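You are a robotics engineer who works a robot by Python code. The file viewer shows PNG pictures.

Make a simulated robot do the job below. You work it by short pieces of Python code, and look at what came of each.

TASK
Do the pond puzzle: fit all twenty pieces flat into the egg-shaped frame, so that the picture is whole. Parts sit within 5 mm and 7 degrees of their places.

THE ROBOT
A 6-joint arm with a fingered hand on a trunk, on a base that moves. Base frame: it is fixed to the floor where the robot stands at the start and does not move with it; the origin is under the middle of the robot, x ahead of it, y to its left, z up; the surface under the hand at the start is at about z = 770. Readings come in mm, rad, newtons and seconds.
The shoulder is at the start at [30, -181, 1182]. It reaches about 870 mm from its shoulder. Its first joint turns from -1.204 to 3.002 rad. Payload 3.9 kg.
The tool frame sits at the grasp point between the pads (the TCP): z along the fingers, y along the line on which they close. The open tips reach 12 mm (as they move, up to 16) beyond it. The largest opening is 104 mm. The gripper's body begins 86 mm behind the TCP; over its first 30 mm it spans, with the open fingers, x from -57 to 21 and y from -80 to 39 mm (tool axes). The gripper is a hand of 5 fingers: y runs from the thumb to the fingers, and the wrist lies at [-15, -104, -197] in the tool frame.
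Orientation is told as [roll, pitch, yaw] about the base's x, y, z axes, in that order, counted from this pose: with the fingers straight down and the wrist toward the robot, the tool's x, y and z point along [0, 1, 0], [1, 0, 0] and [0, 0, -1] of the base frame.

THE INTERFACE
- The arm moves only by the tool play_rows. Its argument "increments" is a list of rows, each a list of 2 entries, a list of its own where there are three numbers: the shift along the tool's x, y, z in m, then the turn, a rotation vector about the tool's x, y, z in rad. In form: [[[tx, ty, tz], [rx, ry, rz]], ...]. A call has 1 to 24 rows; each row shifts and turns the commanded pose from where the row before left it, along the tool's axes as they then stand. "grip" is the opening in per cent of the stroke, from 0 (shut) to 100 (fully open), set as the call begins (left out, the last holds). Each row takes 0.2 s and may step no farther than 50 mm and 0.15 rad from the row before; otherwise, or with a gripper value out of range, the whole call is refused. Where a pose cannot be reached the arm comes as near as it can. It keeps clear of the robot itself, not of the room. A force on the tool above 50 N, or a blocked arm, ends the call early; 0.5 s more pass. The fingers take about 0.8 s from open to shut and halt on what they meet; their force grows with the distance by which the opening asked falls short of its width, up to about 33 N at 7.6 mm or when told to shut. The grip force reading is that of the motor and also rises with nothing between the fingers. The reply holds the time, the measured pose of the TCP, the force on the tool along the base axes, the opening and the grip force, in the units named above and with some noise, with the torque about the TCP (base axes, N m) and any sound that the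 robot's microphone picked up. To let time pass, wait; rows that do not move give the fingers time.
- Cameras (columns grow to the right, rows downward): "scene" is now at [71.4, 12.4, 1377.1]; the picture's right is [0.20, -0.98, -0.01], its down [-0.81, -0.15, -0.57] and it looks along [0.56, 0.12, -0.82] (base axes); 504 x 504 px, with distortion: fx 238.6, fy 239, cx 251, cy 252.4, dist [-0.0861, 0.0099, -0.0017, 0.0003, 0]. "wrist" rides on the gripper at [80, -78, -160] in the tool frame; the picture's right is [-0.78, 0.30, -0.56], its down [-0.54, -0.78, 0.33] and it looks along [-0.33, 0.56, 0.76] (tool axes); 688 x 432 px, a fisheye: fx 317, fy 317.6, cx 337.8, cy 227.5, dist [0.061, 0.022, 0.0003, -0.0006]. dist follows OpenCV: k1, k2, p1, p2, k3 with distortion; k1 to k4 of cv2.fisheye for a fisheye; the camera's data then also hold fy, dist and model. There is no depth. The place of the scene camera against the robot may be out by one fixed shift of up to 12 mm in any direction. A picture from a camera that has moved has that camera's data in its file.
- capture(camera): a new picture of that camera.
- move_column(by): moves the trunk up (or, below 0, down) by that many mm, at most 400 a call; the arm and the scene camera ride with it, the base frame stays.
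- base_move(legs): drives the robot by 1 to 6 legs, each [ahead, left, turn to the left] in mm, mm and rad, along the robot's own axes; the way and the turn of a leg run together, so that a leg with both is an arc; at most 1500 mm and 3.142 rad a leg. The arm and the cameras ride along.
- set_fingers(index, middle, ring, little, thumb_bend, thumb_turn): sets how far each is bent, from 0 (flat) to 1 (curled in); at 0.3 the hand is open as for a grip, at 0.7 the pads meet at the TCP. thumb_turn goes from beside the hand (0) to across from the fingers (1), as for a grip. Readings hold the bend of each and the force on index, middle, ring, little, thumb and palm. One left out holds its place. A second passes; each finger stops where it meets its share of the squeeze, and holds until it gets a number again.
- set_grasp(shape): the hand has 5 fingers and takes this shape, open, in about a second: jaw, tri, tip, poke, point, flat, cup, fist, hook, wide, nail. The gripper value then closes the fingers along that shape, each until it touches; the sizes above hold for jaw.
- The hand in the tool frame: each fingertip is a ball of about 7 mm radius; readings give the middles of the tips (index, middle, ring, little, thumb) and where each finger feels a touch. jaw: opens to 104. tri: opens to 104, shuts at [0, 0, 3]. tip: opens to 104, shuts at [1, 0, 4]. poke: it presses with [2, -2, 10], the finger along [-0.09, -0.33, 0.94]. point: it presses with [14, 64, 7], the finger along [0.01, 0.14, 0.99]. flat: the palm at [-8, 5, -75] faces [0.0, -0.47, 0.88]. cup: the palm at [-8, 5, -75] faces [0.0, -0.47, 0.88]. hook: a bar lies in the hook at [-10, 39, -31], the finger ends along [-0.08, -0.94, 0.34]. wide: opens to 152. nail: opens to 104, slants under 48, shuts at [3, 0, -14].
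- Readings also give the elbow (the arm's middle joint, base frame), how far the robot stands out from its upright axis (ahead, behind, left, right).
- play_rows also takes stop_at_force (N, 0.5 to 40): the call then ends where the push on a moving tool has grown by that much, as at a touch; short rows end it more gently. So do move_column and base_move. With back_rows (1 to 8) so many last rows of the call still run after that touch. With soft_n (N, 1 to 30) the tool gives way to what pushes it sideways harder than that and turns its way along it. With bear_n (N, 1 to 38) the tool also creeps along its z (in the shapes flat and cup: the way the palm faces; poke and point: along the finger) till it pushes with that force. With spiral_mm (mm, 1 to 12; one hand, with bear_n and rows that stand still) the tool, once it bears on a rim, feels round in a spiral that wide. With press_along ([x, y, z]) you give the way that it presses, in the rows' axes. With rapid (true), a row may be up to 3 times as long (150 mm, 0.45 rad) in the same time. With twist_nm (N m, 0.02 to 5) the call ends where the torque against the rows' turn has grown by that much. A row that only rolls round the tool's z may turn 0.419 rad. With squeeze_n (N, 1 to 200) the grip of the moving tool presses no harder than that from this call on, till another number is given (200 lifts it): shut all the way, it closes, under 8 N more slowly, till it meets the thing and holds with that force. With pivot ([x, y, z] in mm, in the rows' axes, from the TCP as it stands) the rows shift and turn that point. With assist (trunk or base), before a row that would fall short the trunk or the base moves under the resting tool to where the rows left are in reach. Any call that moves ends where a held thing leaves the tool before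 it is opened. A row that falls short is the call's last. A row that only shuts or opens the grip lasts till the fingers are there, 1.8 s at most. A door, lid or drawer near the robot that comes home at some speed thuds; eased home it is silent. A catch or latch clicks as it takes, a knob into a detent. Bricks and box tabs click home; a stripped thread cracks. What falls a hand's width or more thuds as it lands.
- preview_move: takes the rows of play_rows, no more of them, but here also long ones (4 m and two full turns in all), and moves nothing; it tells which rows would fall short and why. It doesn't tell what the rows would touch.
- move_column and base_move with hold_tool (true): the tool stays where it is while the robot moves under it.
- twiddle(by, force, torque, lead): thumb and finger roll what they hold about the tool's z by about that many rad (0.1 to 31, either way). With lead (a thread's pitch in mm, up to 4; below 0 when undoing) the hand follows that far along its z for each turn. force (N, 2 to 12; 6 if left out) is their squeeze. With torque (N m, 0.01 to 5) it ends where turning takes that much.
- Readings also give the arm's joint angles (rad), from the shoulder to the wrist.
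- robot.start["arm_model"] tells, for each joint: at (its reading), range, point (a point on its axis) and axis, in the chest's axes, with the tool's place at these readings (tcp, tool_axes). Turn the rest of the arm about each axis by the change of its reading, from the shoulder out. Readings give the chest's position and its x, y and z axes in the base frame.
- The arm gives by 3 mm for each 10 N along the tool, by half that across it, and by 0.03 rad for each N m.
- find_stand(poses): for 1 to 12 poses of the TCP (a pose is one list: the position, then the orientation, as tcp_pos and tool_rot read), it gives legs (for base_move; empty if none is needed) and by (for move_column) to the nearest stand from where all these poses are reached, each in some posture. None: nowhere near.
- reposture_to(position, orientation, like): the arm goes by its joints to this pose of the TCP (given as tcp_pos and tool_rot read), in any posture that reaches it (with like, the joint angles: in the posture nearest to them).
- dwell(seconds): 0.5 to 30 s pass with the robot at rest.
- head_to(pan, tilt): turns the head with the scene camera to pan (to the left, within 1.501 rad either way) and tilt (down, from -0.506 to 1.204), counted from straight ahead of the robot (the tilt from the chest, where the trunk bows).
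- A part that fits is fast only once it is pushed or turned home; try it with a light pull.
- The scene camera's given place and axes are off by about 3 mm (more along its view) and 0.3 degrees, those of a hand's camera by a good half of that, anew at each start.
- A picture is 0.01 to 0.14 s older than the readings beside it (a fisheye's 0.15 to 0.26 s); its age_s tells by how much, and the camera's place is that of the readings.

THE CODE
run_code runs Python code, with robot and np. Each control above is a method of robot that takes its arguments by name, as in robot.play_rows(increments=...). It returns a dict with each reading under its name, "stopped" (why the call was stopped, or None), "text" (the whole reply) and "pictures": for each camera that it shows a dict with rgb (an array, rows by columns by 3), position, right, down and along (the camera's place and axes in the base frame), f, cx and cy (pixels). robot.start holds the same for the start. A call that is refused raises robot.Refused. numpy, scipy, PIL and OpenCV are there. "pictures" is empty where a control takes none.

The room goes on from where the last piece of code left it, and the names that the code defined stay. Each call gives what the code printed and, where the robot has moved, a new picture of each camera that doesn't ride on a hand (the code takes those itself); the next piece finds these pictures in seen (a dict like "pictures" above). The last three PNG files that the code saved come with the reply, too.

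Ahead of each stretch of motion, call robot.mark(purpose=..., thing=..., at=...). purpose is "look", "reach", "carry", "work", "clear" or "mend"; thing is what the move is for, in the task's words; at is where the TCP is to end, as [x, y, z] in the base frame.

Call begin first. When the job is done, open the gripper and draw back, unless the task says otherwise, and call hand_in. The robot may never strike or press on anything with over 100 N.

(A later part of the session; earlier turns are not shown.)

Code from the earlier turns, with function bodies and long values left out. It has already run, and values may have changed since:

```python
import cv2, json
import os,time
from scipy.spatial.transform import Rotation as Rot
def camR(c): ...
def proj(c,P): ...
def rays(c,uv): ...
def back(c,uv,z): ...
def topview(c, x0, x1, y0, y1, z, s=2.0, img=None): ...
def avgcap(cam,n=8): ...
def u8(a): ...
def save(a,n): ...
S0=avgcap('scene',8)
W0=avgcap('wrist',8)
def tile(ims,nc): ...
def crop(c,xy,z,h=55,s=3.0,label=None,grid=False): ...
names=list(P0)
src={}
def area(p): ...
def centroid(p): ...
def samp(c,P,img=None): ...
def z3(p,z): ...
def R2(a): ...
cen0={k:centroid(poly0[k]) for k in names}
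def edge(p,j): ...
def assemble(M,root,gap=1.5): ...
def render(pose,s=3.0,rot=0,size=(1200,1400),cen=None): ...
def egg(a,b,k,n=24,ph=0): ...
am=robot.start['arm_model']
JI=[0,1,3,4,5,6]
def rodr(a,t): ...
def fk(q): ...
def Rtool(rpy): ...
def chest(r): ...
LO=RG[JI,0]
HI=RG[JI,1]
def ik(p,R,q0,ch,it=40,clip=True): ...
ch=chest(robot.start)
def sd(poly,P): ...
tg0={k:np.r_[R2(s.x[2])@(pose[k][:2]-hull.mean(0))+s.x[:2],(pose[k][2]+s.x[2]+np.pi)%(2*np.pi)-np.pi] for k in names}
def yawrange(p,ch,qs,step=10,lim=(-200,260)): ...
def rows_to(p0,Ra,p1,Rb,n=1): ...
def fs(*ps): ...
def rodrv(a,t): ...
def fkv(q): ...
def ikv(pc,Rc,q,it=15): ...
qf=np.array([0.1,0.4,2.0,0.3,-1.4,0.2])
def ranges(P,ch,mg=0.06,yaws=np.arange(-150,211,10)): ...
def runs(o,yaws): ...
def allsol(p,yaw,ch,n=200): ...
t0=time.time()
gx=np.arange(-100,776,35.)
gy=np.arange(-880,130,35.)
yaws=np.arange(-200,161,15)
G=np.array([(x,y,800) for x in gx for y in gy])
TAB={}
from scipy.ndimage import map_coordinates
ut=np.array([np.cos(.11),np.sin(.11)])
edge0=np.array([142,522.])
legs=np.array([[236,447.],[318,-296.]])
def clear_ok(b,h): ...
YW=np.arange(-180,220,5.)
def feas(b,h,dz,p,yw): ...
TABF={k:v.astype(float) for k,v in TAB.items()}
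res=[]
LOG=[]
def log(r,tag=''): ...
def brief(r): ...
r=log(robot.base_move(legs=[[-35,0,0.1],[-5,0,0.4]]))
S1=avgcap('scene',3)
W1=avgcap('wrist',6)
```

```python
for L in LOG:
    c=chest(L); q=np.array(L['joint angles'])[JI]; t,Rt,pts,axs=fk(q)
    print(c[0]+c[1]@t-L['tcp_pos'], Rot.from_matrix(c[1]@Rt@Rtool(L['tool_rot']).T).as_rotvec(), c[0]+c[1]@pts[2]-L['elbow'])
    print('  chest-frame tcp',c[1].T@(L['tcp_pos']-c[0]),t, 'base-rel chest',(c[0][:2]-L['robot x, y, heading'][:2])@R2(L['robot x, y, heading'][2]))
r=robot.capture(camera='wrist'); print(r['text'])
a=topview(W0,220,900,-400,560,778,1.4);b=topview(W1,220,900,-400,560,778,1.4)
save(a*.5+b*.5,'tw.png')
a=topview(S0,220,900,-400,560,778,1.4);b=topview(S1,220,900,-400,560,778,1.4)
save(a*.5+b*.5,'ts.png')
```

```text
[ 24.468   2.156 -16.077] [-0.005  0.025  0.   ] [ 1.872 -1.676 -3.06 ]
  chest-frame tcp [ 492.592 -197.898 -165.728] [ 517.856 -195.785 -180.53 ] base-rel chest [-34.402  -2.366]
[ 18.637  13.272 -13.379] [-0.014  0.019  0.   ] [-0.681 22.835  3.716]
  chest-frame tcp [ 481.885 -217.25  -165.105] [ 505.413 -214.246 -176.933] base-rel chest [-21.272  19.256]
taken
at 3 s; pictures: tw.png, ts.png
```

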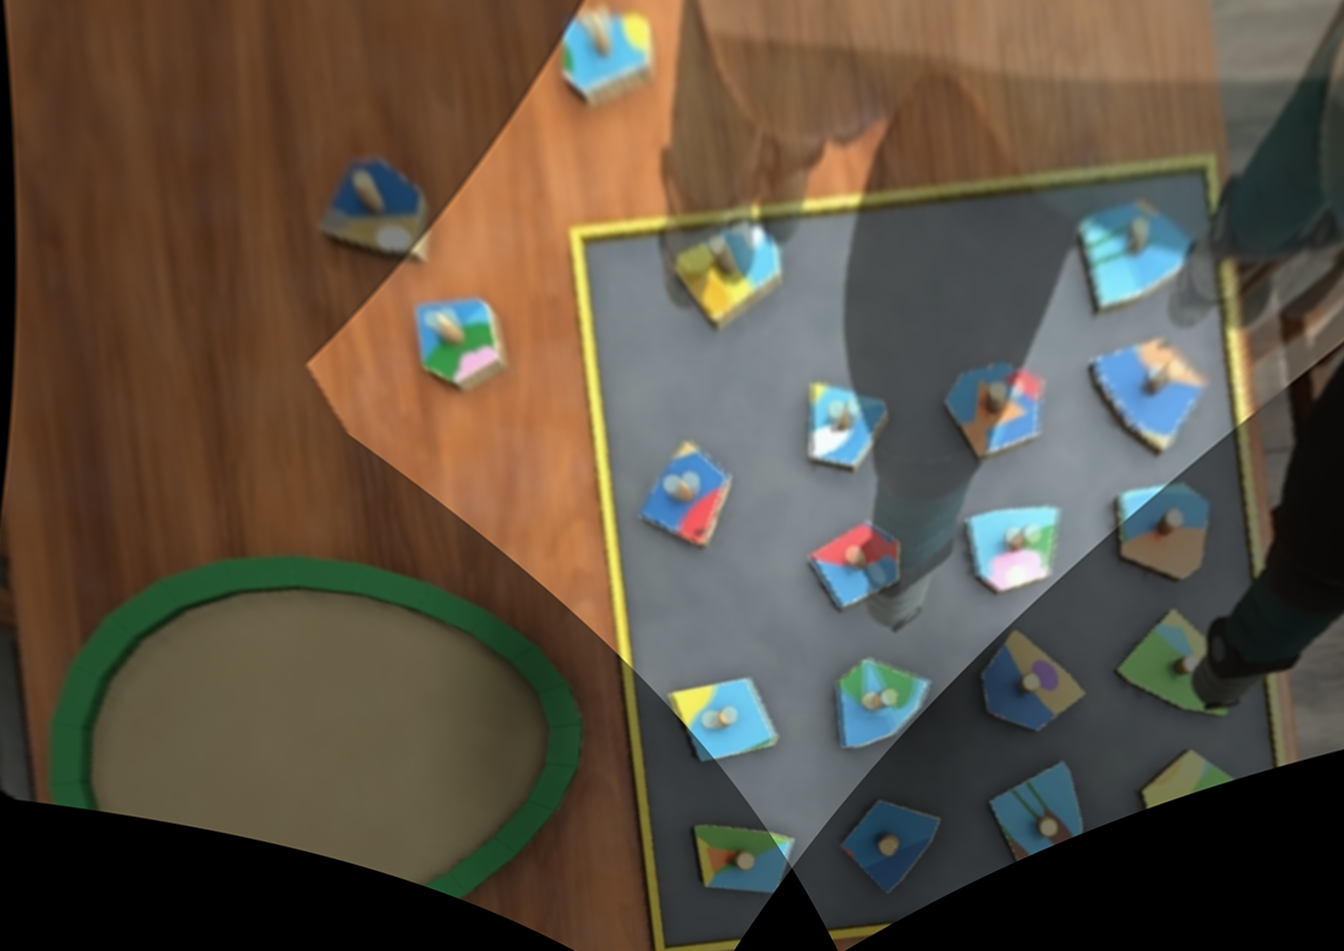

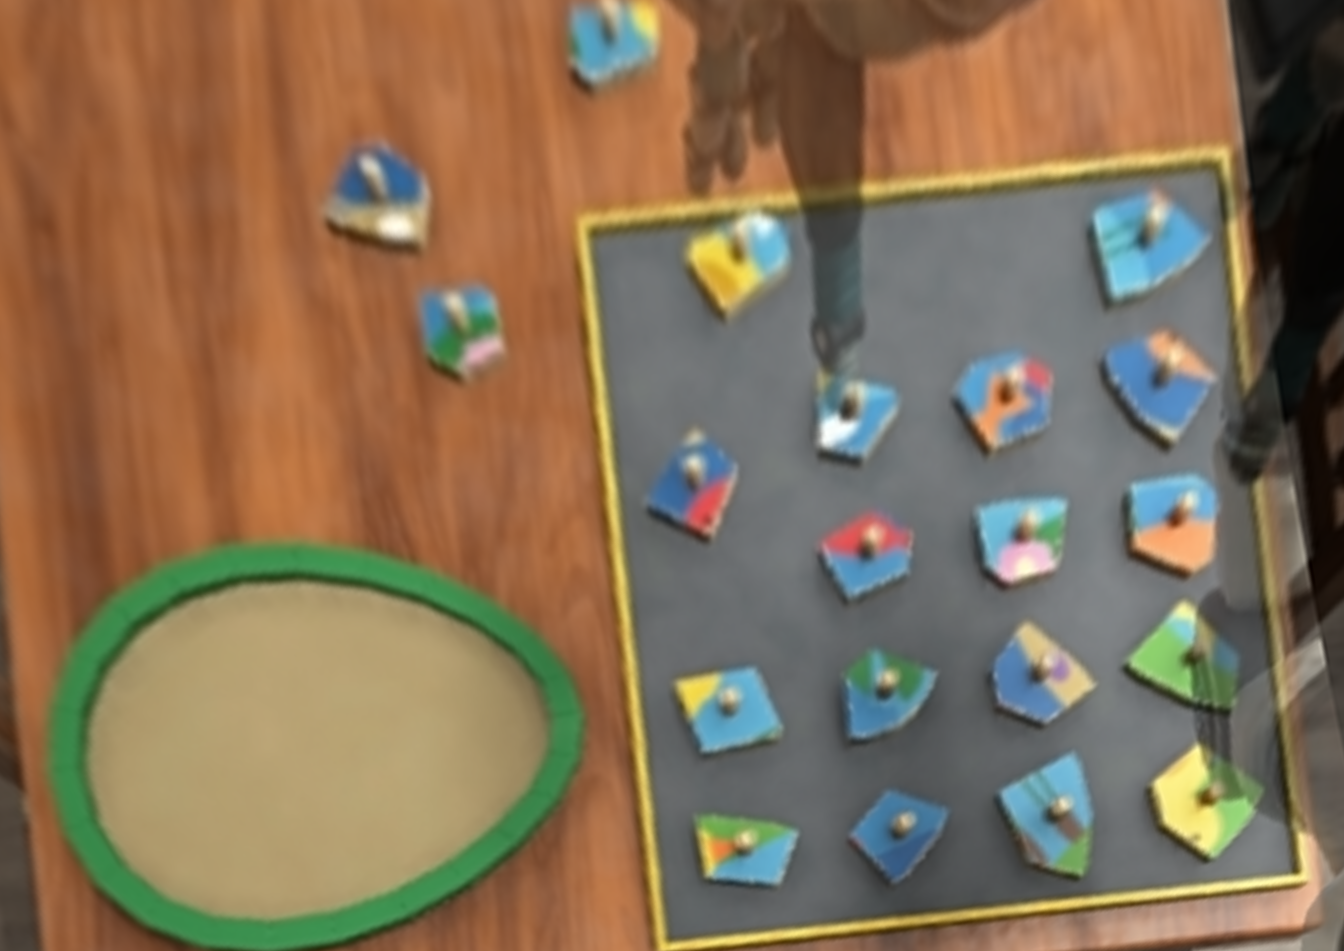

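```python
def base_to(x,y,h,**kw):
    b=LOG[-1]['robot x, y, heading']; d=(np.array([x,y])-b[:2])@R2(b[2])
    return log(robot.base_move(legs=[[float(d[0]),float(d[1]),float(h-b[2])]],**kw),'base')
r=base_to(-30,-30,1.0); brief(r)
S2=avgcap('scene',3); W2=avgcap('wrist',6)
r=log(robot.move_column(by=160),'col'); print(r['text'])
W3=avgcap('wrist',4)
save(cv2.resize(W2['rgb'],None,fx=2,fy=2,interpolation=cv2.INTER_CUBIC),'w0.png')
save(cv2.resize(W3['rgb'],None,fx=2,fy=2,interpolation=cv2.INTER_CUBIC),'w1.png')
for L in LOG:
    c=chest(L); q=np.array(L['joint angles'])[JI]; t,Rt,pts,axs=fk(q)
    print(c[1].T@(L['tcp_pos']-c[0])-t, Rot.from_matrix(c[1]@Rt@Rtool(L['tool_rot']).T).as_rotvec()@c[1], (c[0]+c[1]@pts[2]-L['elbow'])@c[1],'base-rel chest',(c[0][:2]-L['robot x, y, heading'][:2])@R2(L['robot x, y, heading'][2]),c[0][2],Rot.from_matrix(c[1]).as_euler('xyz')-[0,0,L['robot x, y, heading'][2]])
```

```text
{'stopped': "stopped in leg 1: the robot was blocked (the scanner: something stands in the base's way); the commanded pose is now the measured one", 'time': 7.7, 'tcp_pos': [426.0, 153.1, 997.5], 'tool_rot': [-0.011, 0.008, 0.79], 'contact_force': [-0.1, 0.3, -0.3], 'opening': 103.5, 'joint angles': [0.607, 0.611, 0.0, 2.129, -2.477, 1.929, -2.808], 'robot x, y, heading': [-34.6, -15.7, 0.783]}
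time: 10.4
tcp_pos: [426.6, 152.6, 1156.9]
tool_rot: [-0.007, 0.008, 0.787]
contact_force: [-0.8, 0.0, -0.6]
moment: [0.0, -0.02, -0.01]
opening: 103.5
grip_force: 0.0
shape: jaw
bend: [0.3, 0.3, 0.3, 0.3, 0.3, 0.97]
finger forces: [0.0, 0.0, 0.0, 0.1, 0.1, 0.0]
fingertips: [[5.7, 58.7, 3.3], [-10.9, 58.7, 4.1], [-27.8, 59.5, -0.6], [-44.0, 57.4, -18.9], [0.4, -58.8, 2.3]]
joint angles: [0.552, 0.576, 0.0, 2.051, -2.519, 1.894, -2.864]
elbow: [352.1, -146.2, 1125.1]
trunk travel left (down, up): [-448.0, 9.0]
robot x, y, heading: [-34.6, -15.7, 0.783]
stands out: [520.0, 308.0, 297.0, 412.0]
chest position: [-80.4, -34.0, 1345.8]
chest axes: [[0.7082, 0.7059, 0.0118], [-0.7056, 0.7083, -0.0198], [-0.0224, 0.0057, 0.9997]]
head pan, tilt: [0.197, 0.913]
stops so far: 1
[-25.264  -2.114  14.802] [-0.005  0.025  0.   ] [ 2.027 -1.685 -2.955] base-rel chest [-34.402  -2.366] 1187.5 [ 0.003  0.052 -0.001]
[-23.528  -3.004  11.828] [-0.003  0.024  0.001] [10.039 20.3    4.778] base-rel chest [-21.272  19.256] 1186.8 [-0.02   0.065 -0.002]
[-26.566  -2.56   14.241] [-0.005  0.027 -0.002] [13.651 21.93   5.642] base-rel chest [-21.112  16.779] 1185.6 [-0.02   0.064 -0.001]
[-24.067  -1.802  14.104] [-0.003  0.024 -0.001] [10.335 21.205  3.918] base-rel chest [-45.372  19.337] 1345.8 [-0.02  -0.012  0.001]
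at 10 s; pictures: scene, w0.png, w1.png
```

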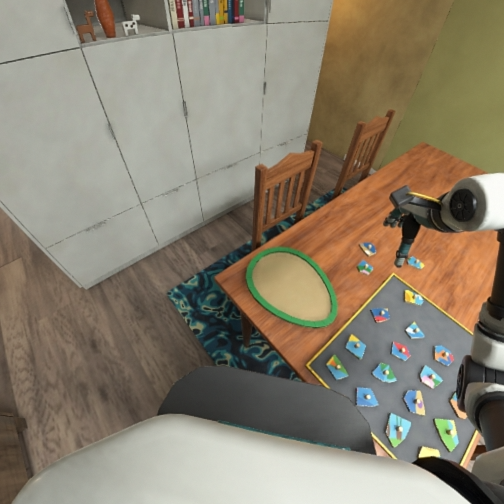

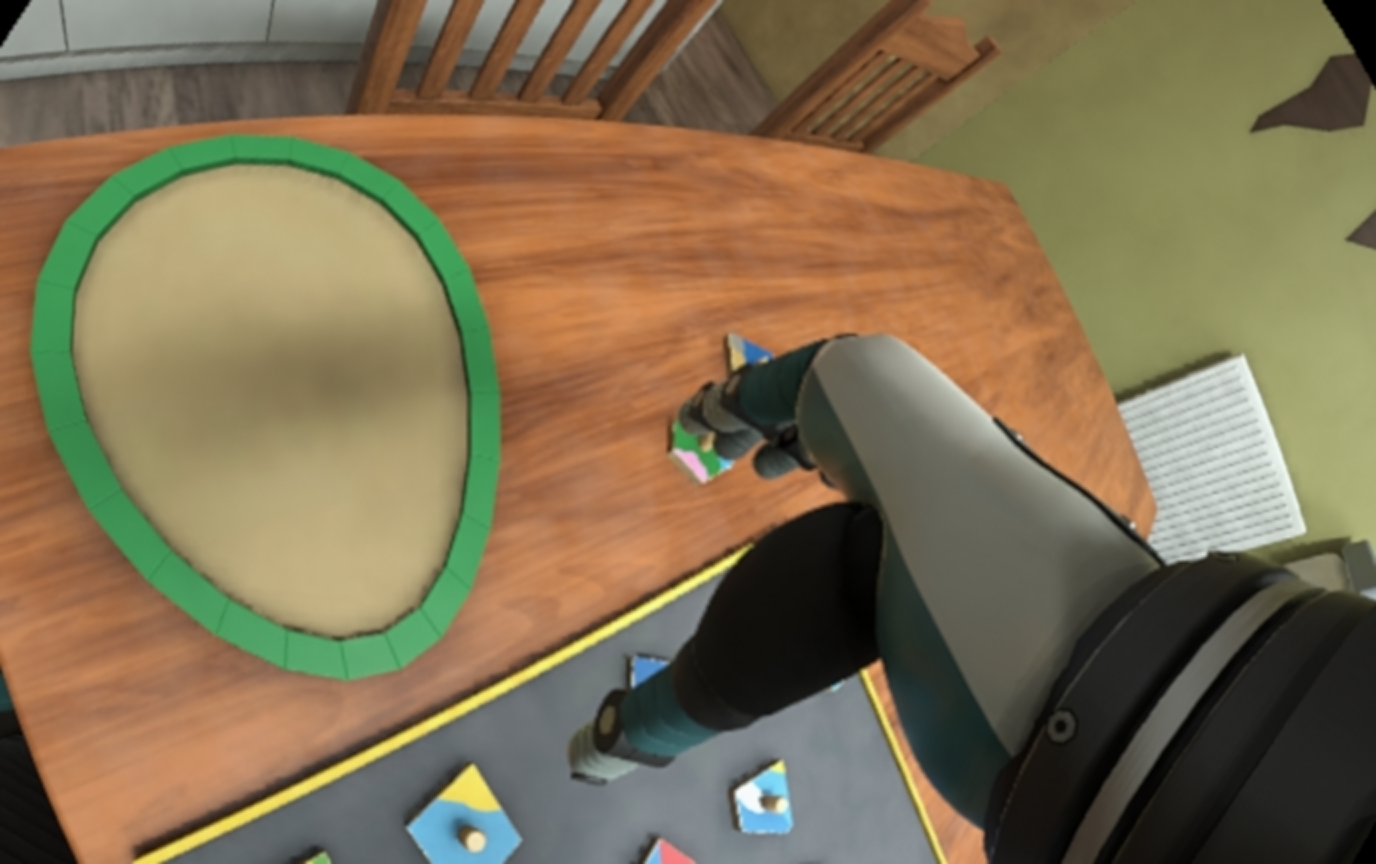

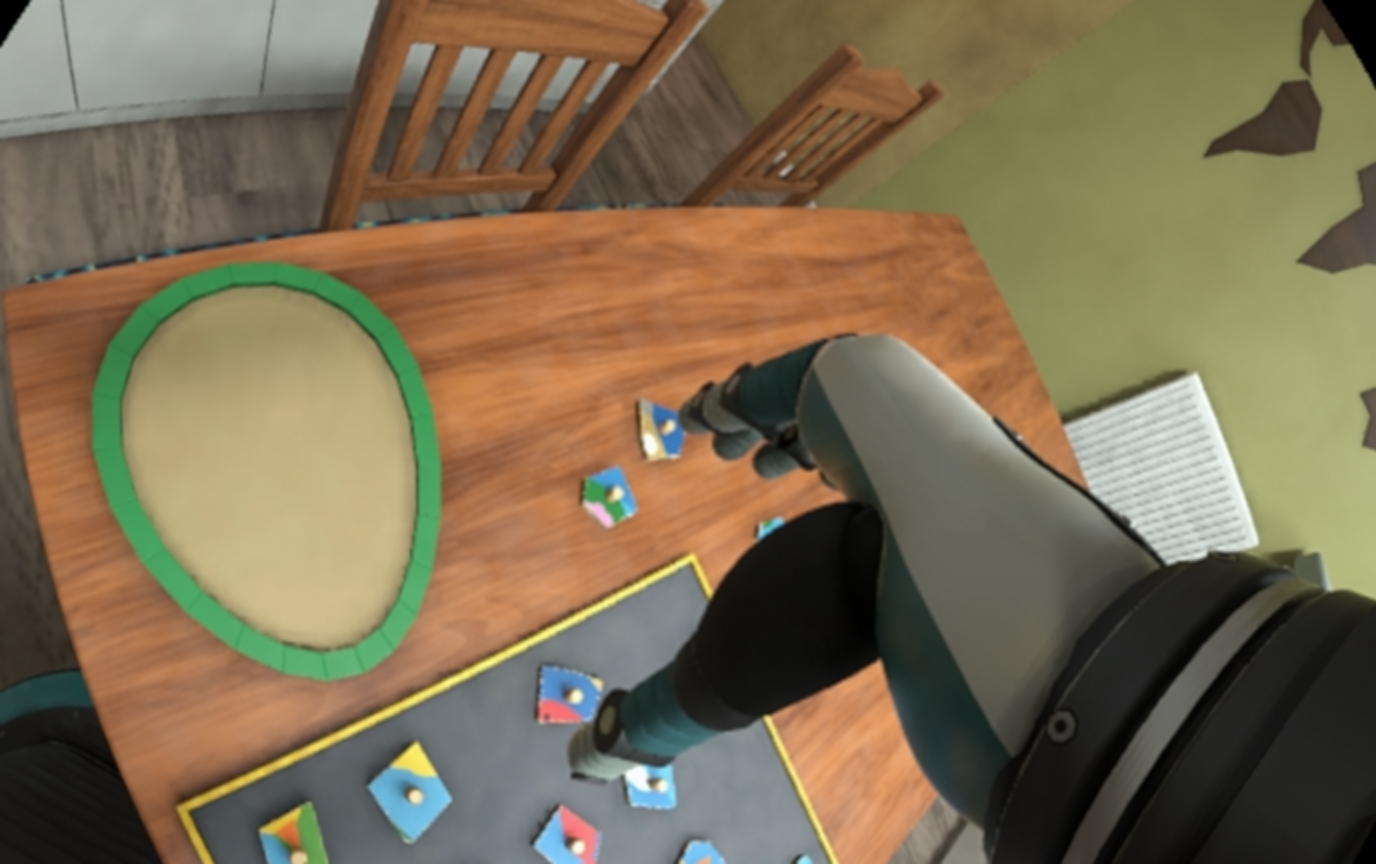

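```python
S3=avgcap('scene',2)
for z in(150,250,350,600):
    P=back(W3,np.array([(0,345),(15,338),(38,335),(0,365),(45,353)]),z)
    print(z,((P[:,:2]-[-34.6,-15.7])@R2(.783)).round())
save(cv2.resize(S3['rgb'],None,fx=2.4,fy=2.4,interpolation=cv2.INTER_CUBIC)*1.2,'s0.png')
save(cv2.resize(W3['rgb'][250:,:200],None,fx=5,fy=5,interpolation=cv2.INTER_CUBIC)*2.5,'w1.png')
TCPM0=np.array(am['tcp'],float)
OFF=np.array([-24.5,-2.3,13.8]); ROFF=Rot.from_rotvec([0.004,-0.025,0]).as_matrix()
def ranges(P,ch,mg=0.06,yaws=np.arange(-150,211,10),h=0):
    P=np.array(P,float);n=len(P);pc=(P-ch[0])@ch[1]-OFF
    ok=np.zeros((n,len(yaws)),bool);Q=np.zeros((n,len(yaws),6))
    for j,y in enumerate(yaws):
        Rc=np.tile(ROFF.T@ch[1].T@Rtool([0,0,np.radians(y)]),(n,1,1))
        q0_=np.tile(qf,(n,1)); q0_[:,5]=-(np.radians(y)-h)*1.0+0.3
        q,e=ikv(pc,Rc,q0_,25)
        ok[:,j]=(e<1e-3)&np.all(q>LO+mg,1)&np.all(q<HI-mg,1)&(q[:,4]<0)&(q[:,2]>.25); Q[:,j]=q
    return ok,Q,yaws
def report(ch,h):
    yw=np.arange(-130,231,5)
    ok,Q,_=ranges([(*(cen0[k]+[-6,4]),792) for k in names]+[(*(tg0[k][:2]+[-7,4]),792) for k in names],ch,0.04,yw,h)
    for i,k in enumerate(names):
        d=int(round(np.degrees(tg0[k][2])/5)); a=ok[i];b=ok[20+i]
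        f=[int(yw[j]) for j in range(len(yw)) if a[j] and any(0<=j+dd<len(yw) and b[j+dd] for dd in(d,d-72,d+72))]
        print(k,'pick',runs(a,yw),'place',runs(b,yw),'turn',d*5,'ok',(f[0],f[-1],len(f)) if f else None)
report(chest(LOG[-1]),.783)
```

```text
150 [[137. 253.]
 [181. 224.]
 [227. 166.]
 [ 87. 222.]
 [191. 119.]]
250 [[157. 221.]
 [197. 194.]
 [239. 141.]
 [111. 192.]
 [207.  98.]]
350 [[177. 188.]
 [213. 164.]
 [251. 116.]
 [135. 162.]
 [222.  77.]]
600 [[226. 107.]
 [253.  89.]
 [281.  54.]
 [195.  88.]
 [259.  25.]]
A pick      -     place  110.. 130 turn 10 ok None
B pick      -     place   15.. 150 turn 125 ok None
C pick      -     place  -20.. 120 turn 140 ok None
D pick      -     place   20..  95 turn -140 ok None
E pick      -     place      -     turn -110 ok None
F pick  -70.. 110 place   70.. 175 turn 155 ok (-70, 20, 19)
G pick  -75..  90 place   35.. 125 turn -20 ok (55, 90, 8)
H pick  -85..  75 place   75.. 125 turn -50 ok None
I pick  -80..  50 place      -     turn 15 ok None
J pick -130.. 165 place   60.. 150 turn -170 ok (-130, -40, 19)
K pick -130.. 145 place  -50.. 135 turn -40 ok (-10, 145, 32)
L pick -130.. 100 place   75..  90 turn -5 ok (80, 95, 4)
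M pick -105.. 175 place      -     turn -110 ok None
N pick  -95.. 175 place  -80.. 170 turn 60 ok (-95, 110, 42)
O pick -105.. 190 place   95.. 155 turn -120 ok (-105, -85, 5)
P pick -130..  20 place      -     turn -135 ok None
Q pick  -15.. 165 place  -15.. 105 turn -10 ok (-5, 115, 25)
R pick  -95.. 175 place   40.. 185 turn -10 ok (50, 175, 26)
S pick -100.. 200 place      -     turn 145 ok None
T pick -115..   0 place   25..  75 turn 125 ok (-100, -50, 11)
at 10 s; pictures: s0.png, w1.png
```

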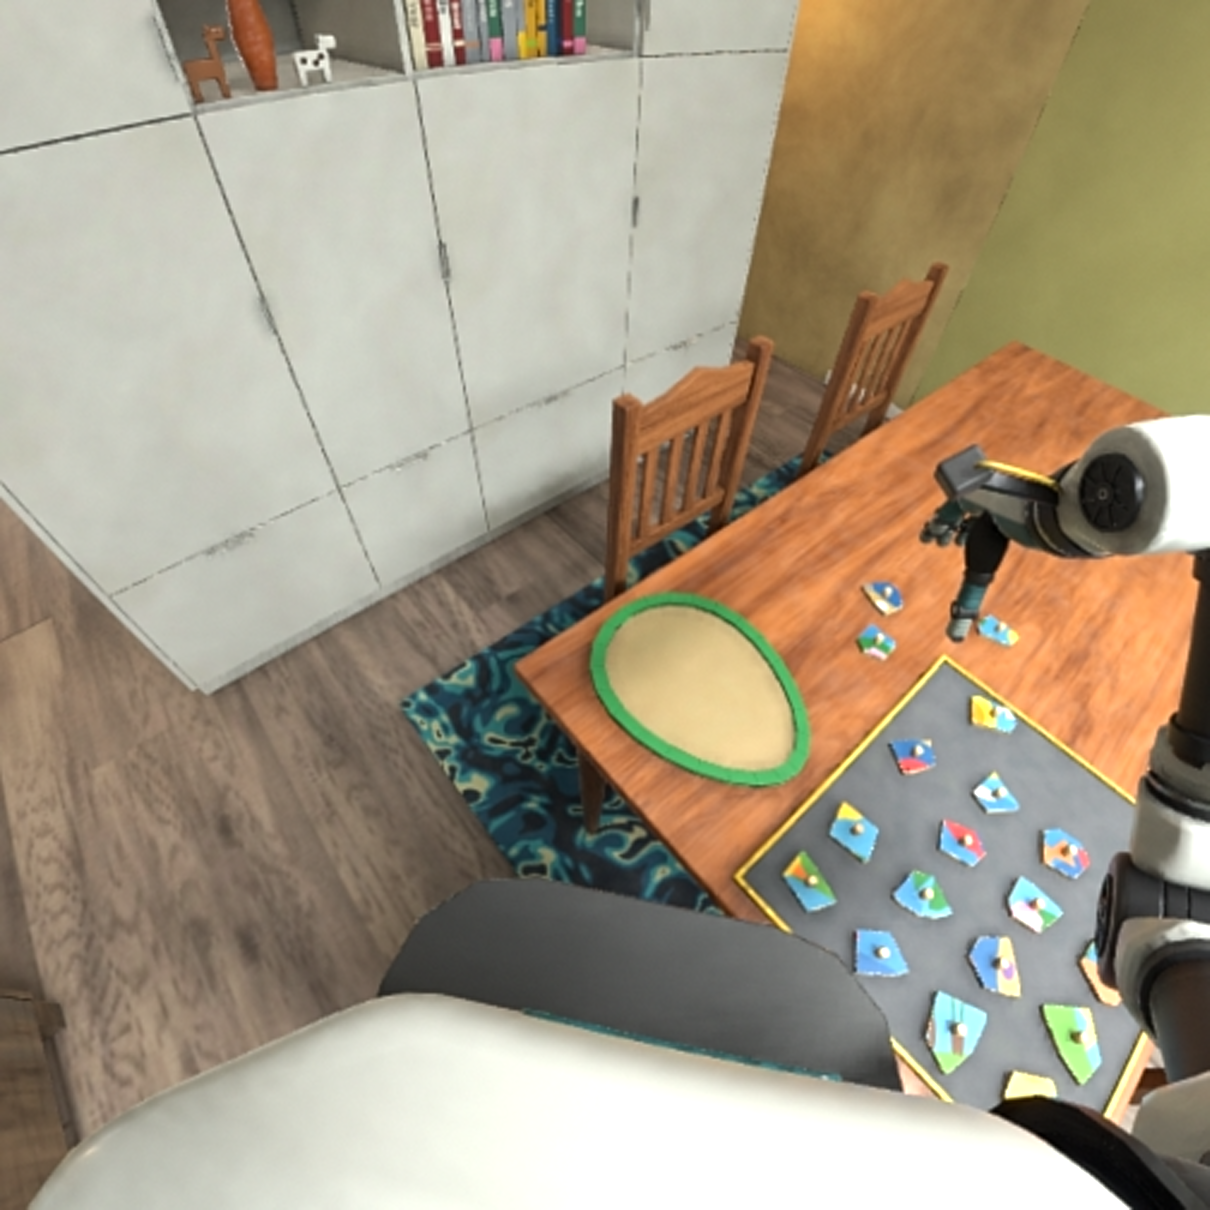

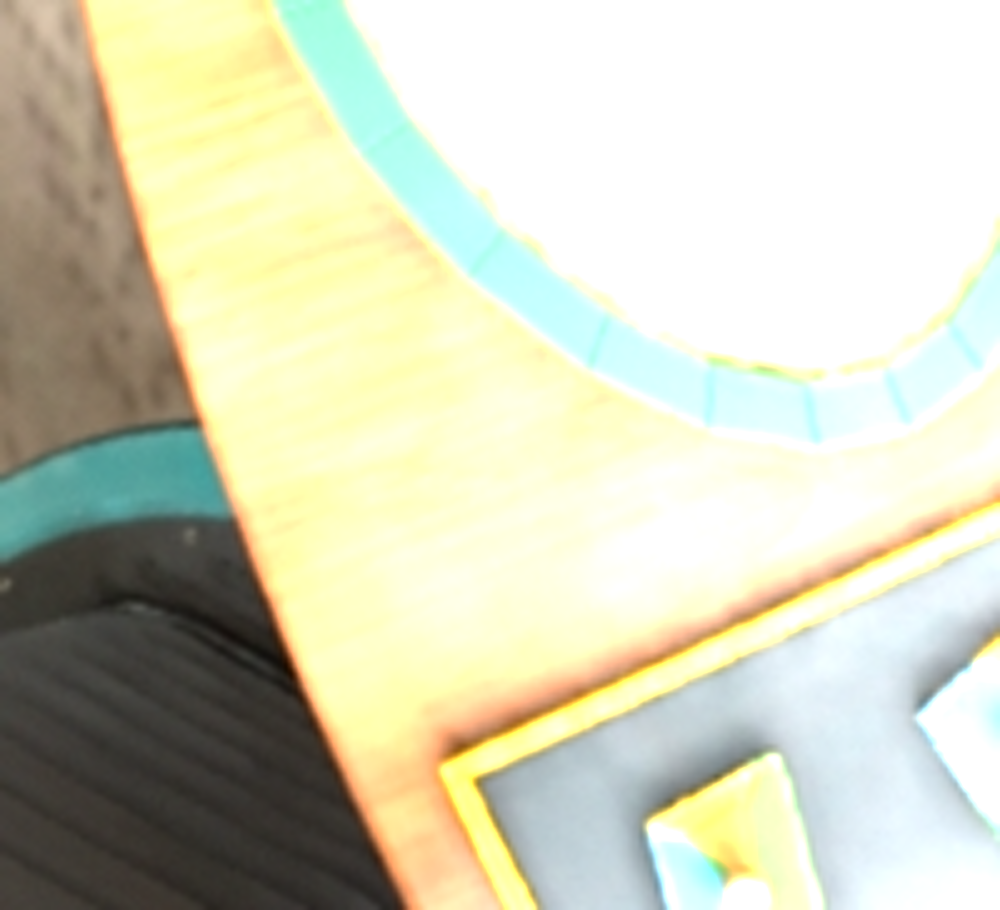

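```python
def chest_rel(dz):
    f=dz/160
    return np.array([-21.2-24.2*f,19,1186+dz]),Rot.from_euler('xyz',[-0.02,0.064-0.076*f,0]).as_matrix()
TAB={}
for dz in(-200,-100,0,80,160):
    ok,Q,_=ranges(G*[1,1,0]+[0,0,795],chest_rel(dz),mg=0.05,yaws=yaws)
    TAB[dz]=ok.reshape(len(gx),len(gy),-1)
TABF={k:v.astype(float) for k,v in TAB.items()}
def clear_ok(b,h): return (edge0-b)@ut>=230 and np.linalg.norm(legs-b,axis=1).min()>355
cenW={k:cen0[k]+([-6,4] if src[k]=='s' else [0,0]) for k in names}
tgW={k:tg0[k]+[-7,4,0] for k in names}
res=[]
for dz in TAB:
  for h in np.arange(0.33,1.7,.15):
    for d in range(235,400,40):
      for by in range(-130,500,35):
        b=np.array([142-(d-(522-by)*.11)/.994,by],float)
        if not clear_ok(b,h): continue
        s='';pk='';pl=''
        for k in names:
            a=feas(b,h,dz,cenW[k],YW); dd=np.degrees(tg0[k][2])
            c=feas(b,h,dz,tgW[k],YW+dd)|feas(b,h,dz,tgW[k],YW+dd-np.sign(dd)*360)
            if (a&c).sum()>=1: s+=k
            if a.sum()>3: pk+=k
            if feas(b,h,dz,tgW[k],YW).sum()>3: pl+=k
        res.append((len(s),dz,float(round(h,2)),d,round(b[0]),by,s,pk,pl))
res.sort(reverse=True)
for r in res[:12]: print(r)
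print()
rest=set('ABCDEHILMOPST')
for r in sorted(res,key=lambda r:-len(set(r[6])&rest))[:15]: print(r,''.join(sorted(set(r[6])&rest)))
for k in 'ACDEI':
    c=[r for r in res if k in r[6]]
    print(k,len(c),c[:3])
for k in 'C':
    c=[r for r in res if k in r[7]]
    print(k,len(c),c[:3])
```

```text
(14, 160, 1.08, 235, -42, 45, 'BFGHJKLMNOPQRS', 'BDFGHIJKLMNOPQRS', 'ABCDEFGHIJKLMNOPQRST')
(14, 160, 0.93, 235, -53, 150, 'BFGHJKLMNOPQRS', 'BFGHJKLMNOPQRS', 'ABCDEFGHIJKLMNOPQRST')
(13, 160, 1.23, 235, -42, 45, 'BFGHIJKMNOQRS', 'BDFGHIJMNOQR', 'ABCDEFGHIJKLMNOPQRST')
(13, 160, 1.08, 235, -46, 80, 'BFGHJKLMNOQRS', 'BFGHIJKLMNOQRS', 'ABCDEFGHIJKLMNOPQRST')
(13, 160, 1.08, 235, -49, 115, 'BFGHIJKLMNOQR', 'BDFGHIJKLMNOQR', 'ABCDEFGHIJKLMNOPQRST')
(13, 160, 1.08, 235, -53, 150, 'BDFGHJKLMNOQR', 'BFGHJKLMNOQR', 'ABCDEFGHIJKLMNOPQRST')
(13, 160, 0.93, 275, -86, 80, 'FGHJKLMNOQRST', 'FGHIJKLMNOPQRST', 'ABCDEFGHIJKLMNOPQRST')
(13, 160, 0.93, 275, -90, 115, 'FGHJKLMNOPQRS', 'FGHJKLMNOPQRS', 'ABCDEFGHIJKLMNOPQRST')
(13, 160, 0.93, 275, -93, 150, 'FGHJKLMNOPQRS', 'FGHJKLMNOPQRS', 'ABCDEFGHIJKLMNOPQRST')
(13, 160, 0.93, 235, -57, 185, 'BFGHJKLMNPQRS', 'BFGHJKLMNPQRS', 'ABCDEFGHIJKLMNOPQRST')
(13, 160, 0.78, 235, -61, 220, 'FGHJKLMNOQRST', 'FGHJKLMNOQRST', 'ABCDEFGHIJKLMNOPQRST')
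(12, 160, 1.38, 235, -34, -25, 'BFGHJKMNOQRS', 'BDFGHJKMNOQRS', 'ABCDEFGHIJKLMNOPQRST')

(14, 160, 1.08, 235, -42, 45, 'BFGHJKLMNOPQRS', 'BDFGHIJKLMNOPQRS', 'ABCDEFGHIJKLMNOPQRST') BHLMOPS
(14, 160, 0.93, 235, -53, 150, 'BFGHJKLMNOPQRS', 'BFGHJKLMNOPQRS', 'ABCDEFGHIJKLMNOPQRST') BHLMOPS
(13, 160, 1.23, 235, -42, 45, 'BFGHIJKMNOQRS', 'BDFGHIJMNOQR', 'ABCDEFGHIJKLMNOPQRST') BHIMOS
(13, 160, 1.08, 235, -46, 80, 'BFGHJKLMNOQRS', 'BFGHIJKLMNOQRS', 'ABCDEFGHIJKLMNOPQRST') BHLMOS
(13, 160, 1.08, 235, -49, 115, 'BFGHIJKLMNOQR', 'BDFGHIJKLMNOQR', 'ABCDEFGHIJKLMNOPQRST') BHILMO
(13, 160, 1.08, 235, -53, 150, 'BDFGHJKLMNOQR', 'BFGHJKLMNOQR', 'ABCDEFGHIJKLMNOPQRST') BDHLMO
(13, 160, 0.93, 275, -86, 80, 'FGHJKLMNOQRST', 'FGHIJKLMNOPQRST', 'ABCDEFGHIJKLMNOPQRST') HLMOST
(13, 160, 0.93, 275, -90, 115, 'FGHJKLMNOPQRS', 'FGHJKLMNOPQRS', 'ABCDEFGHIJKLMNOPQRST') HLMOPS
(13, 160, 0.93, 275, -93, 150, 'FGHJKLMNOPQRS', 'FGHJKLMNOPQRS', 'ABCDEFGHIJKLMNOPQRST') HLMOPS
(13, 160, 0.93, 235, -57, 185, 'BFGHJKLMNPQRS', 'BFGHJKLMNPQRS', 'ABCDEFGHIJKLMNOPQRST') BHLMPS
(13, 160, 0.78, 235, -61, 220, 'FGHJKLMNOQRST', 'FGHJKLMNOQRST', 'ABCDEFGHIJKLMNOPQRST') HLMOST
(11, 80, 0.78, 275, -101, 220, 'BFGHJLMNOPQ', 'BFGHJKMNQ', 'ABCDEFGHIJKLMNOPQRST') BHLMOP
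(12, 160, 1.38, 235, -34, -25, 'BFGHJKMNOQRS', 'BDFGHJKMNOQRS', 'ABCDEFGHIJKLMNOPQRST') BHMOS
(12, 160, 1.23, 235, -38, 10, 'BFGHJKMNOQRS', 'BDFGHJKLMNOQRS', 'ABCDEFGHIJKLMNOPQRST') BHMOS
(12, 160, 1.08, 315, -130, 115, 'FGHJKLMNOQRS', 'FGJKLMNOPQRS', 'ABCDEFGHIJKLMNOPQRST') HLMOS
A 46 [(4, 80, 1.38, 235, -53, 150, 'ABDF', 'BF', 'ABCDEFGHIJKLMNOPQRST'), (4, 80, 1.23, 235, -61, 220, 'ABDF', 'ABDF', 'ABCDEFGHIJKLMNOPQRST'), (4, 0, 1.23, 235, -42, 45, 'ABFG', 'ABDF', 'ABCDEFGHIJKLMNOPQRST')]
C 0 []
D 114 [(13, 160, 1.08, 235, -53, 150, 'BDFGHJKLMNOQR', 'BFGHJKLMNOQR', 'ABCDEFGHIJKLMNOPQRST'), (10, 80, 1.38, 235, -30, -60, 'BDFGHJMNQR', 'BDFGMNQR', 'ABCDEFGHIJKLMNOPQRST'), (10, 80, 1.23, 235, -34, -25, 'BDFGJKMNQR', 'BDFGHIJMNQR', 'ABCDEFGHIJKLMNOPQRST')]
E 5 [(3, -100, 1.08, 235, -30, -60, 'BEM', 'BDF', 'BCDEGHIJKLMNPQRST'), (3, -100, 0.93, 235, -34, -25, 'BEM', 'BDEF', 'BCDEGKLMNPQST'), (2, -200, 1.08, 235, -22, -130, 'EM', 'BDM', 'CDEGILMPQST')]
I 34 [(13, 160, 1.23, 235, -42, 45, 'BFGHIJKMNOQRS', 'BDFGHIJMNOQR', 'ABCDEFGHIJKLMNOPQRST'), (13, 160, 1.08, 235, -49, 115, 'BFGHIJKLMNOQR', 'BDFGHIJKLMNOQR', 'ABCDEFGHIJKLMNOPQRST'), (12, 160, 1.08, 275, -82, 45, 'FGHIJKLMNOQR', 'FGHIJKLMNOQRS', 'ABCDEFGHIJKLMNOPQRST')]
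C 0 []
at 10 s; pictures: none, as the robot has not moved
```

```python
yw=np.arange(-100,181,20)
ok,Q,_=ranges([(*cenW['N'],850),(*tgW['N'][:2],795)],chest(LOG[-1]),0.04,yw,.783)
for j,y in enumerate(yw): print(y,ok[0,j],Q[0,j].round(2),ok[1,j],Q[1,j].round(2))
r=log(robot.set_grasp(shape='tri'),'shape'); print(r['fingertips'],r['bend'],r['opening'])
```

```text
-100 False [ 0.08  0.12  1.55 -0.29 -2.15  2.39] False [ 1.07 -0.25 -0.28 -0.3  -1.45  2.94]
-80 False [-0.01  0.07  1.63 -0.48 -1.98  2.05] True [ 0.71 -0.29  0.37 -0.6  -1.65  2.54]
-60 True [-0.12  0.05  1.73 -0.56 -1.78  1.75] True [ 0.51 -0.32  0.68 -0.83 -1.59  2.18]
-40 True [-0.23  0.07  1.83 -0.56 -1.56  1.49] True [ 0.35 -0.34  0.91 -0.96 -1.42  1.83]
-20 True [-0.34  0.13  1.92 -0.47 -1.36  1.24] True [ 0.22 -0.34  1.09 -0.98 -1.22  1.48]
0 True [-0.44  0.24  1.99 -0.3  -1.16  1.  ] True [ 0.12 -0.32  1.24 -0.88 -1.03  1.1 ]
20 True [-0.53  0.39  2.03 -0.07 -0.97  0.75] True [ 0.07 -0.29  1.37 -0.64 -0.9   0.64]
40 True [-0.59  0.58  2.04  0.22 -0.8   0.47] True [ 0.05 -0.22  1.47 -0.29 -0.89  0.14]
60 True [-0.61  0.76  2.02  0.6  -0.68  0.07] True [ 0.07 -0.13  1.52  0.07 -0.98 -0.31]
80 True [-0.56  0.9   1.98  1.06 -0.68 -0.45] True [ 0.13 -0.04  1.5   0.37 -1.11 -0.69]
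100 True [-0.44  0.93  1.88  1.39 -0.89 -0.95] True [ 0.22  0.03  1.4   0.59 -1.28 -1.03]
120 True [-0.28  0.86  1.77  1.47 -1.22 -1.32] True [ 0.34  0.05  1.25  0.7  -1.45 -1.36]
140 True [-0.12  0.75  1.67  1.41 -1.56 -1.61] True [ 0.49  0.04  1.02  0.7  -1.6  -1.69]
160 True [ 0.01  0.63  1.59  1.26 -1.86 -1.89] True [ 0.66  0.01  0.71  0.6  -1.68 -2.04]
180 False [ 0.11  0.51  1.54  1.03 -2.1  -2.21] False [ 0.91 -0.04  0.22  0.44 -1.62 -2.42]
[[7.7, 58.0, 2.3], [-9.4, 59.6, 3.9], [-24.6, -7.3, -51.8], [-36.2, -8.5, -55.3], [0.4, -58.8, 2.3]] [0.31, 0.3, 0.93, 0.92, 0.3, 0.97] 102.2
at 11 s; pictures: scene
```

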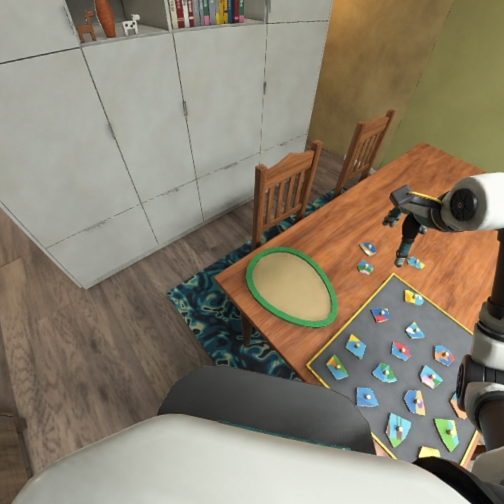

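```python
robot.mark(purpose='reach',thing='puzzle piece with the lily pad',at=[398,-65,793])
r=log(robot.reposture_to(position=[398,-65,900],orientation=[0,0,float(np.radians(60))],like=[-0.5,0.76,0,2.1,0.6,-0.9,0.07]),'rep'); print(r['text'])
W4=avgcap('wrist',6)
save(cv2.resize(W4['rgb'],None,fx=2,fy=2,interpolation=cv2.INTER_CUBIC),'w0.png')
def fkerr(L):
    c=chest(L); q=np.array(L['joint angles'])[JI]; t,Rt,pts,axs=fk(q)
    print(c[1].T@(L['tcp_pos']-c[0])-t, Rot.from_matrix(c[1]@Rt@Rtool(L['tool_rot']).T).as_rotvec()@c[1], (c[0]+c[1]@pts[2]-L['elbow'])@c[1],'base-rel chest',(c[0][:2]-L['robot x, y, heading'][:2])@R2(L['robot x, y, heading'][2]),c[0][2],Rot.from_matrix(c[1]).as_euler('xyz')-[0,0,L['robot x, y, heading'][2]])
fkerr(LOG[-1])
```

```text
time: 16.8
tcp_pos: [396.5, -65.7, 903.6]
tool_rot: [-0.001, -0.01, 1.043]
contact_force: [-0.9, 0.4, -0.2]
moment: [0.0, 0.01, -0.01]
opening: 102.2
grip_force: 0.1
shape: tri
bend: [0.31, 0.3, 0.95, 0.96, 0.3, 0.97]
finger forces: [0.0, 0.0, 0.1, 0.0, 0.1, 0.0]
fingertips: [[7.7, 58.0, 2.3], [-9.4, 59.6, 3.9], [-24.6, -7.9, -56.1], [-35.8, -10.2, -61.5], [-0.4, -59.8, 1.9]]
joint angles: [-0.92, 1.211, 0.0, 2.128, 0.209, -0.412, 0.831]
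elbow: [271.5, -413.7, 1253.7]
trunk travel left (down, up): [-448.0, 9.0]
robot x, y, heading: [-34.6, -15.7, 0.783]
stands out: [346.0, 308.0, 297.0, 544.0]
chest position: [-81.2, -37.0, 1346.1]
chest axes: [[0.7082, 0.7059, 0.0136], [-0.7057, 0.7083, -0.019], [-0.023, 0.0039, 0.9997]]
head pan, tilt: [0.197, 0.913]
stops so far: 1
[-16.765  -0.244   8.501] [-0.002  0.026  0.001] [ 9.871 25.757  7.591] base-rel chest [-48.055  17.775] 1346.1 [-0.019 -0.014  0.001]
at 17 s; pictures: scene, w0.png
```

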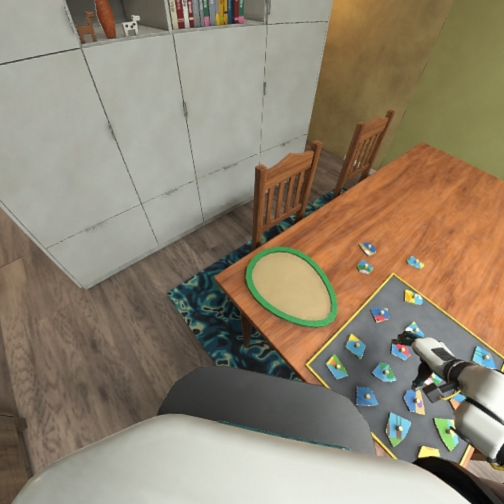

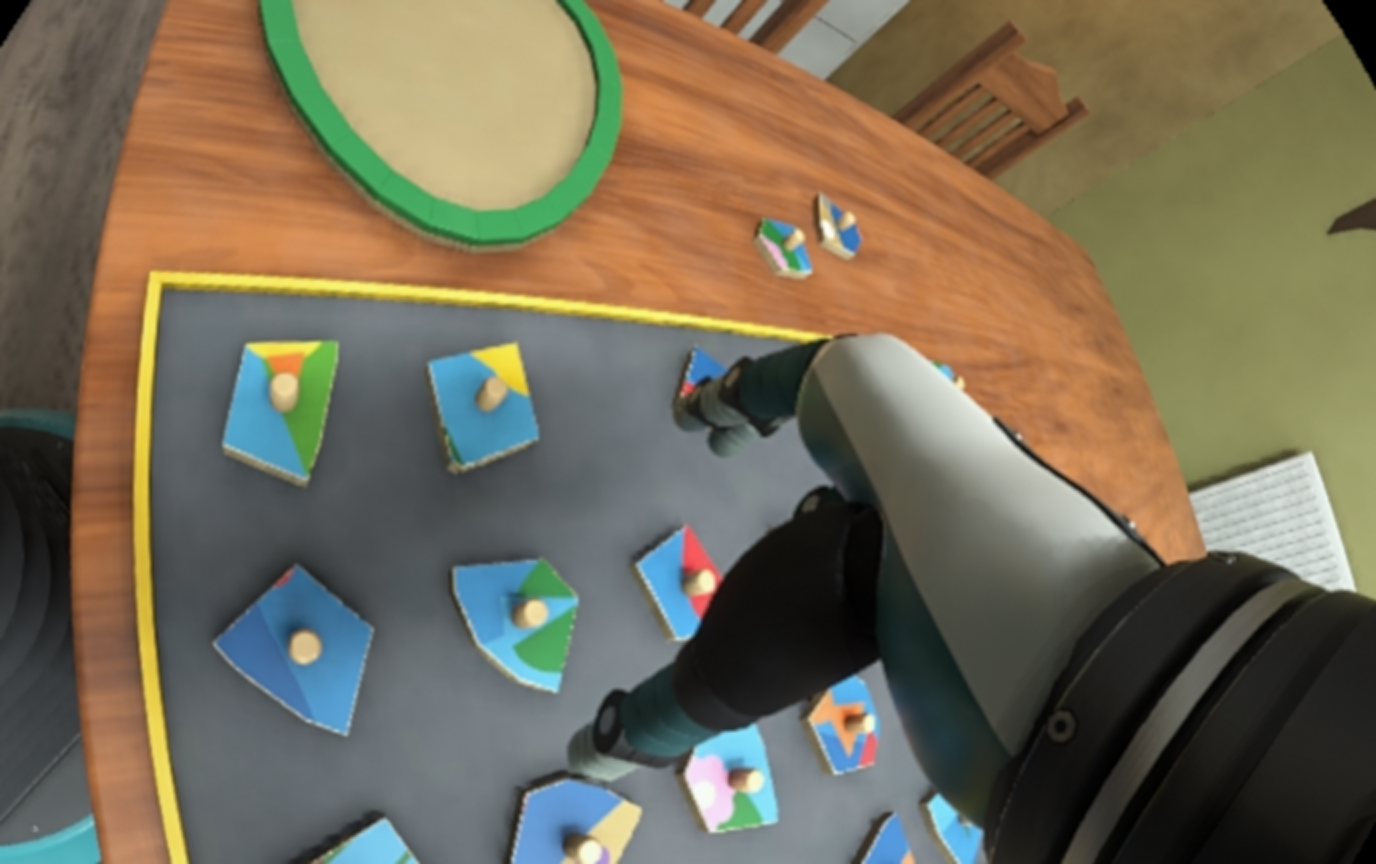

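```python
save(cv2.resize(W4['rgb'][160:380,95:310],None,fx=6,fy=6,interpolation=cv2.INTER_NEAREST),'w0.png')
save(cv2.resize(W4['rgb'][0:140,120:330],None,fx=6,fy=6,interpolation=cv2.INTER_CUBIC),'w1.png')
save(cv2.resize(W2['rgb'][60:345,10:260],None,fx=4.5,fy=4.5,interpolation=cv2.INTER_CUBIC),'w2.png')
```

```text
at 17 s; pictures: w0.png, w1.png, w2.png
```

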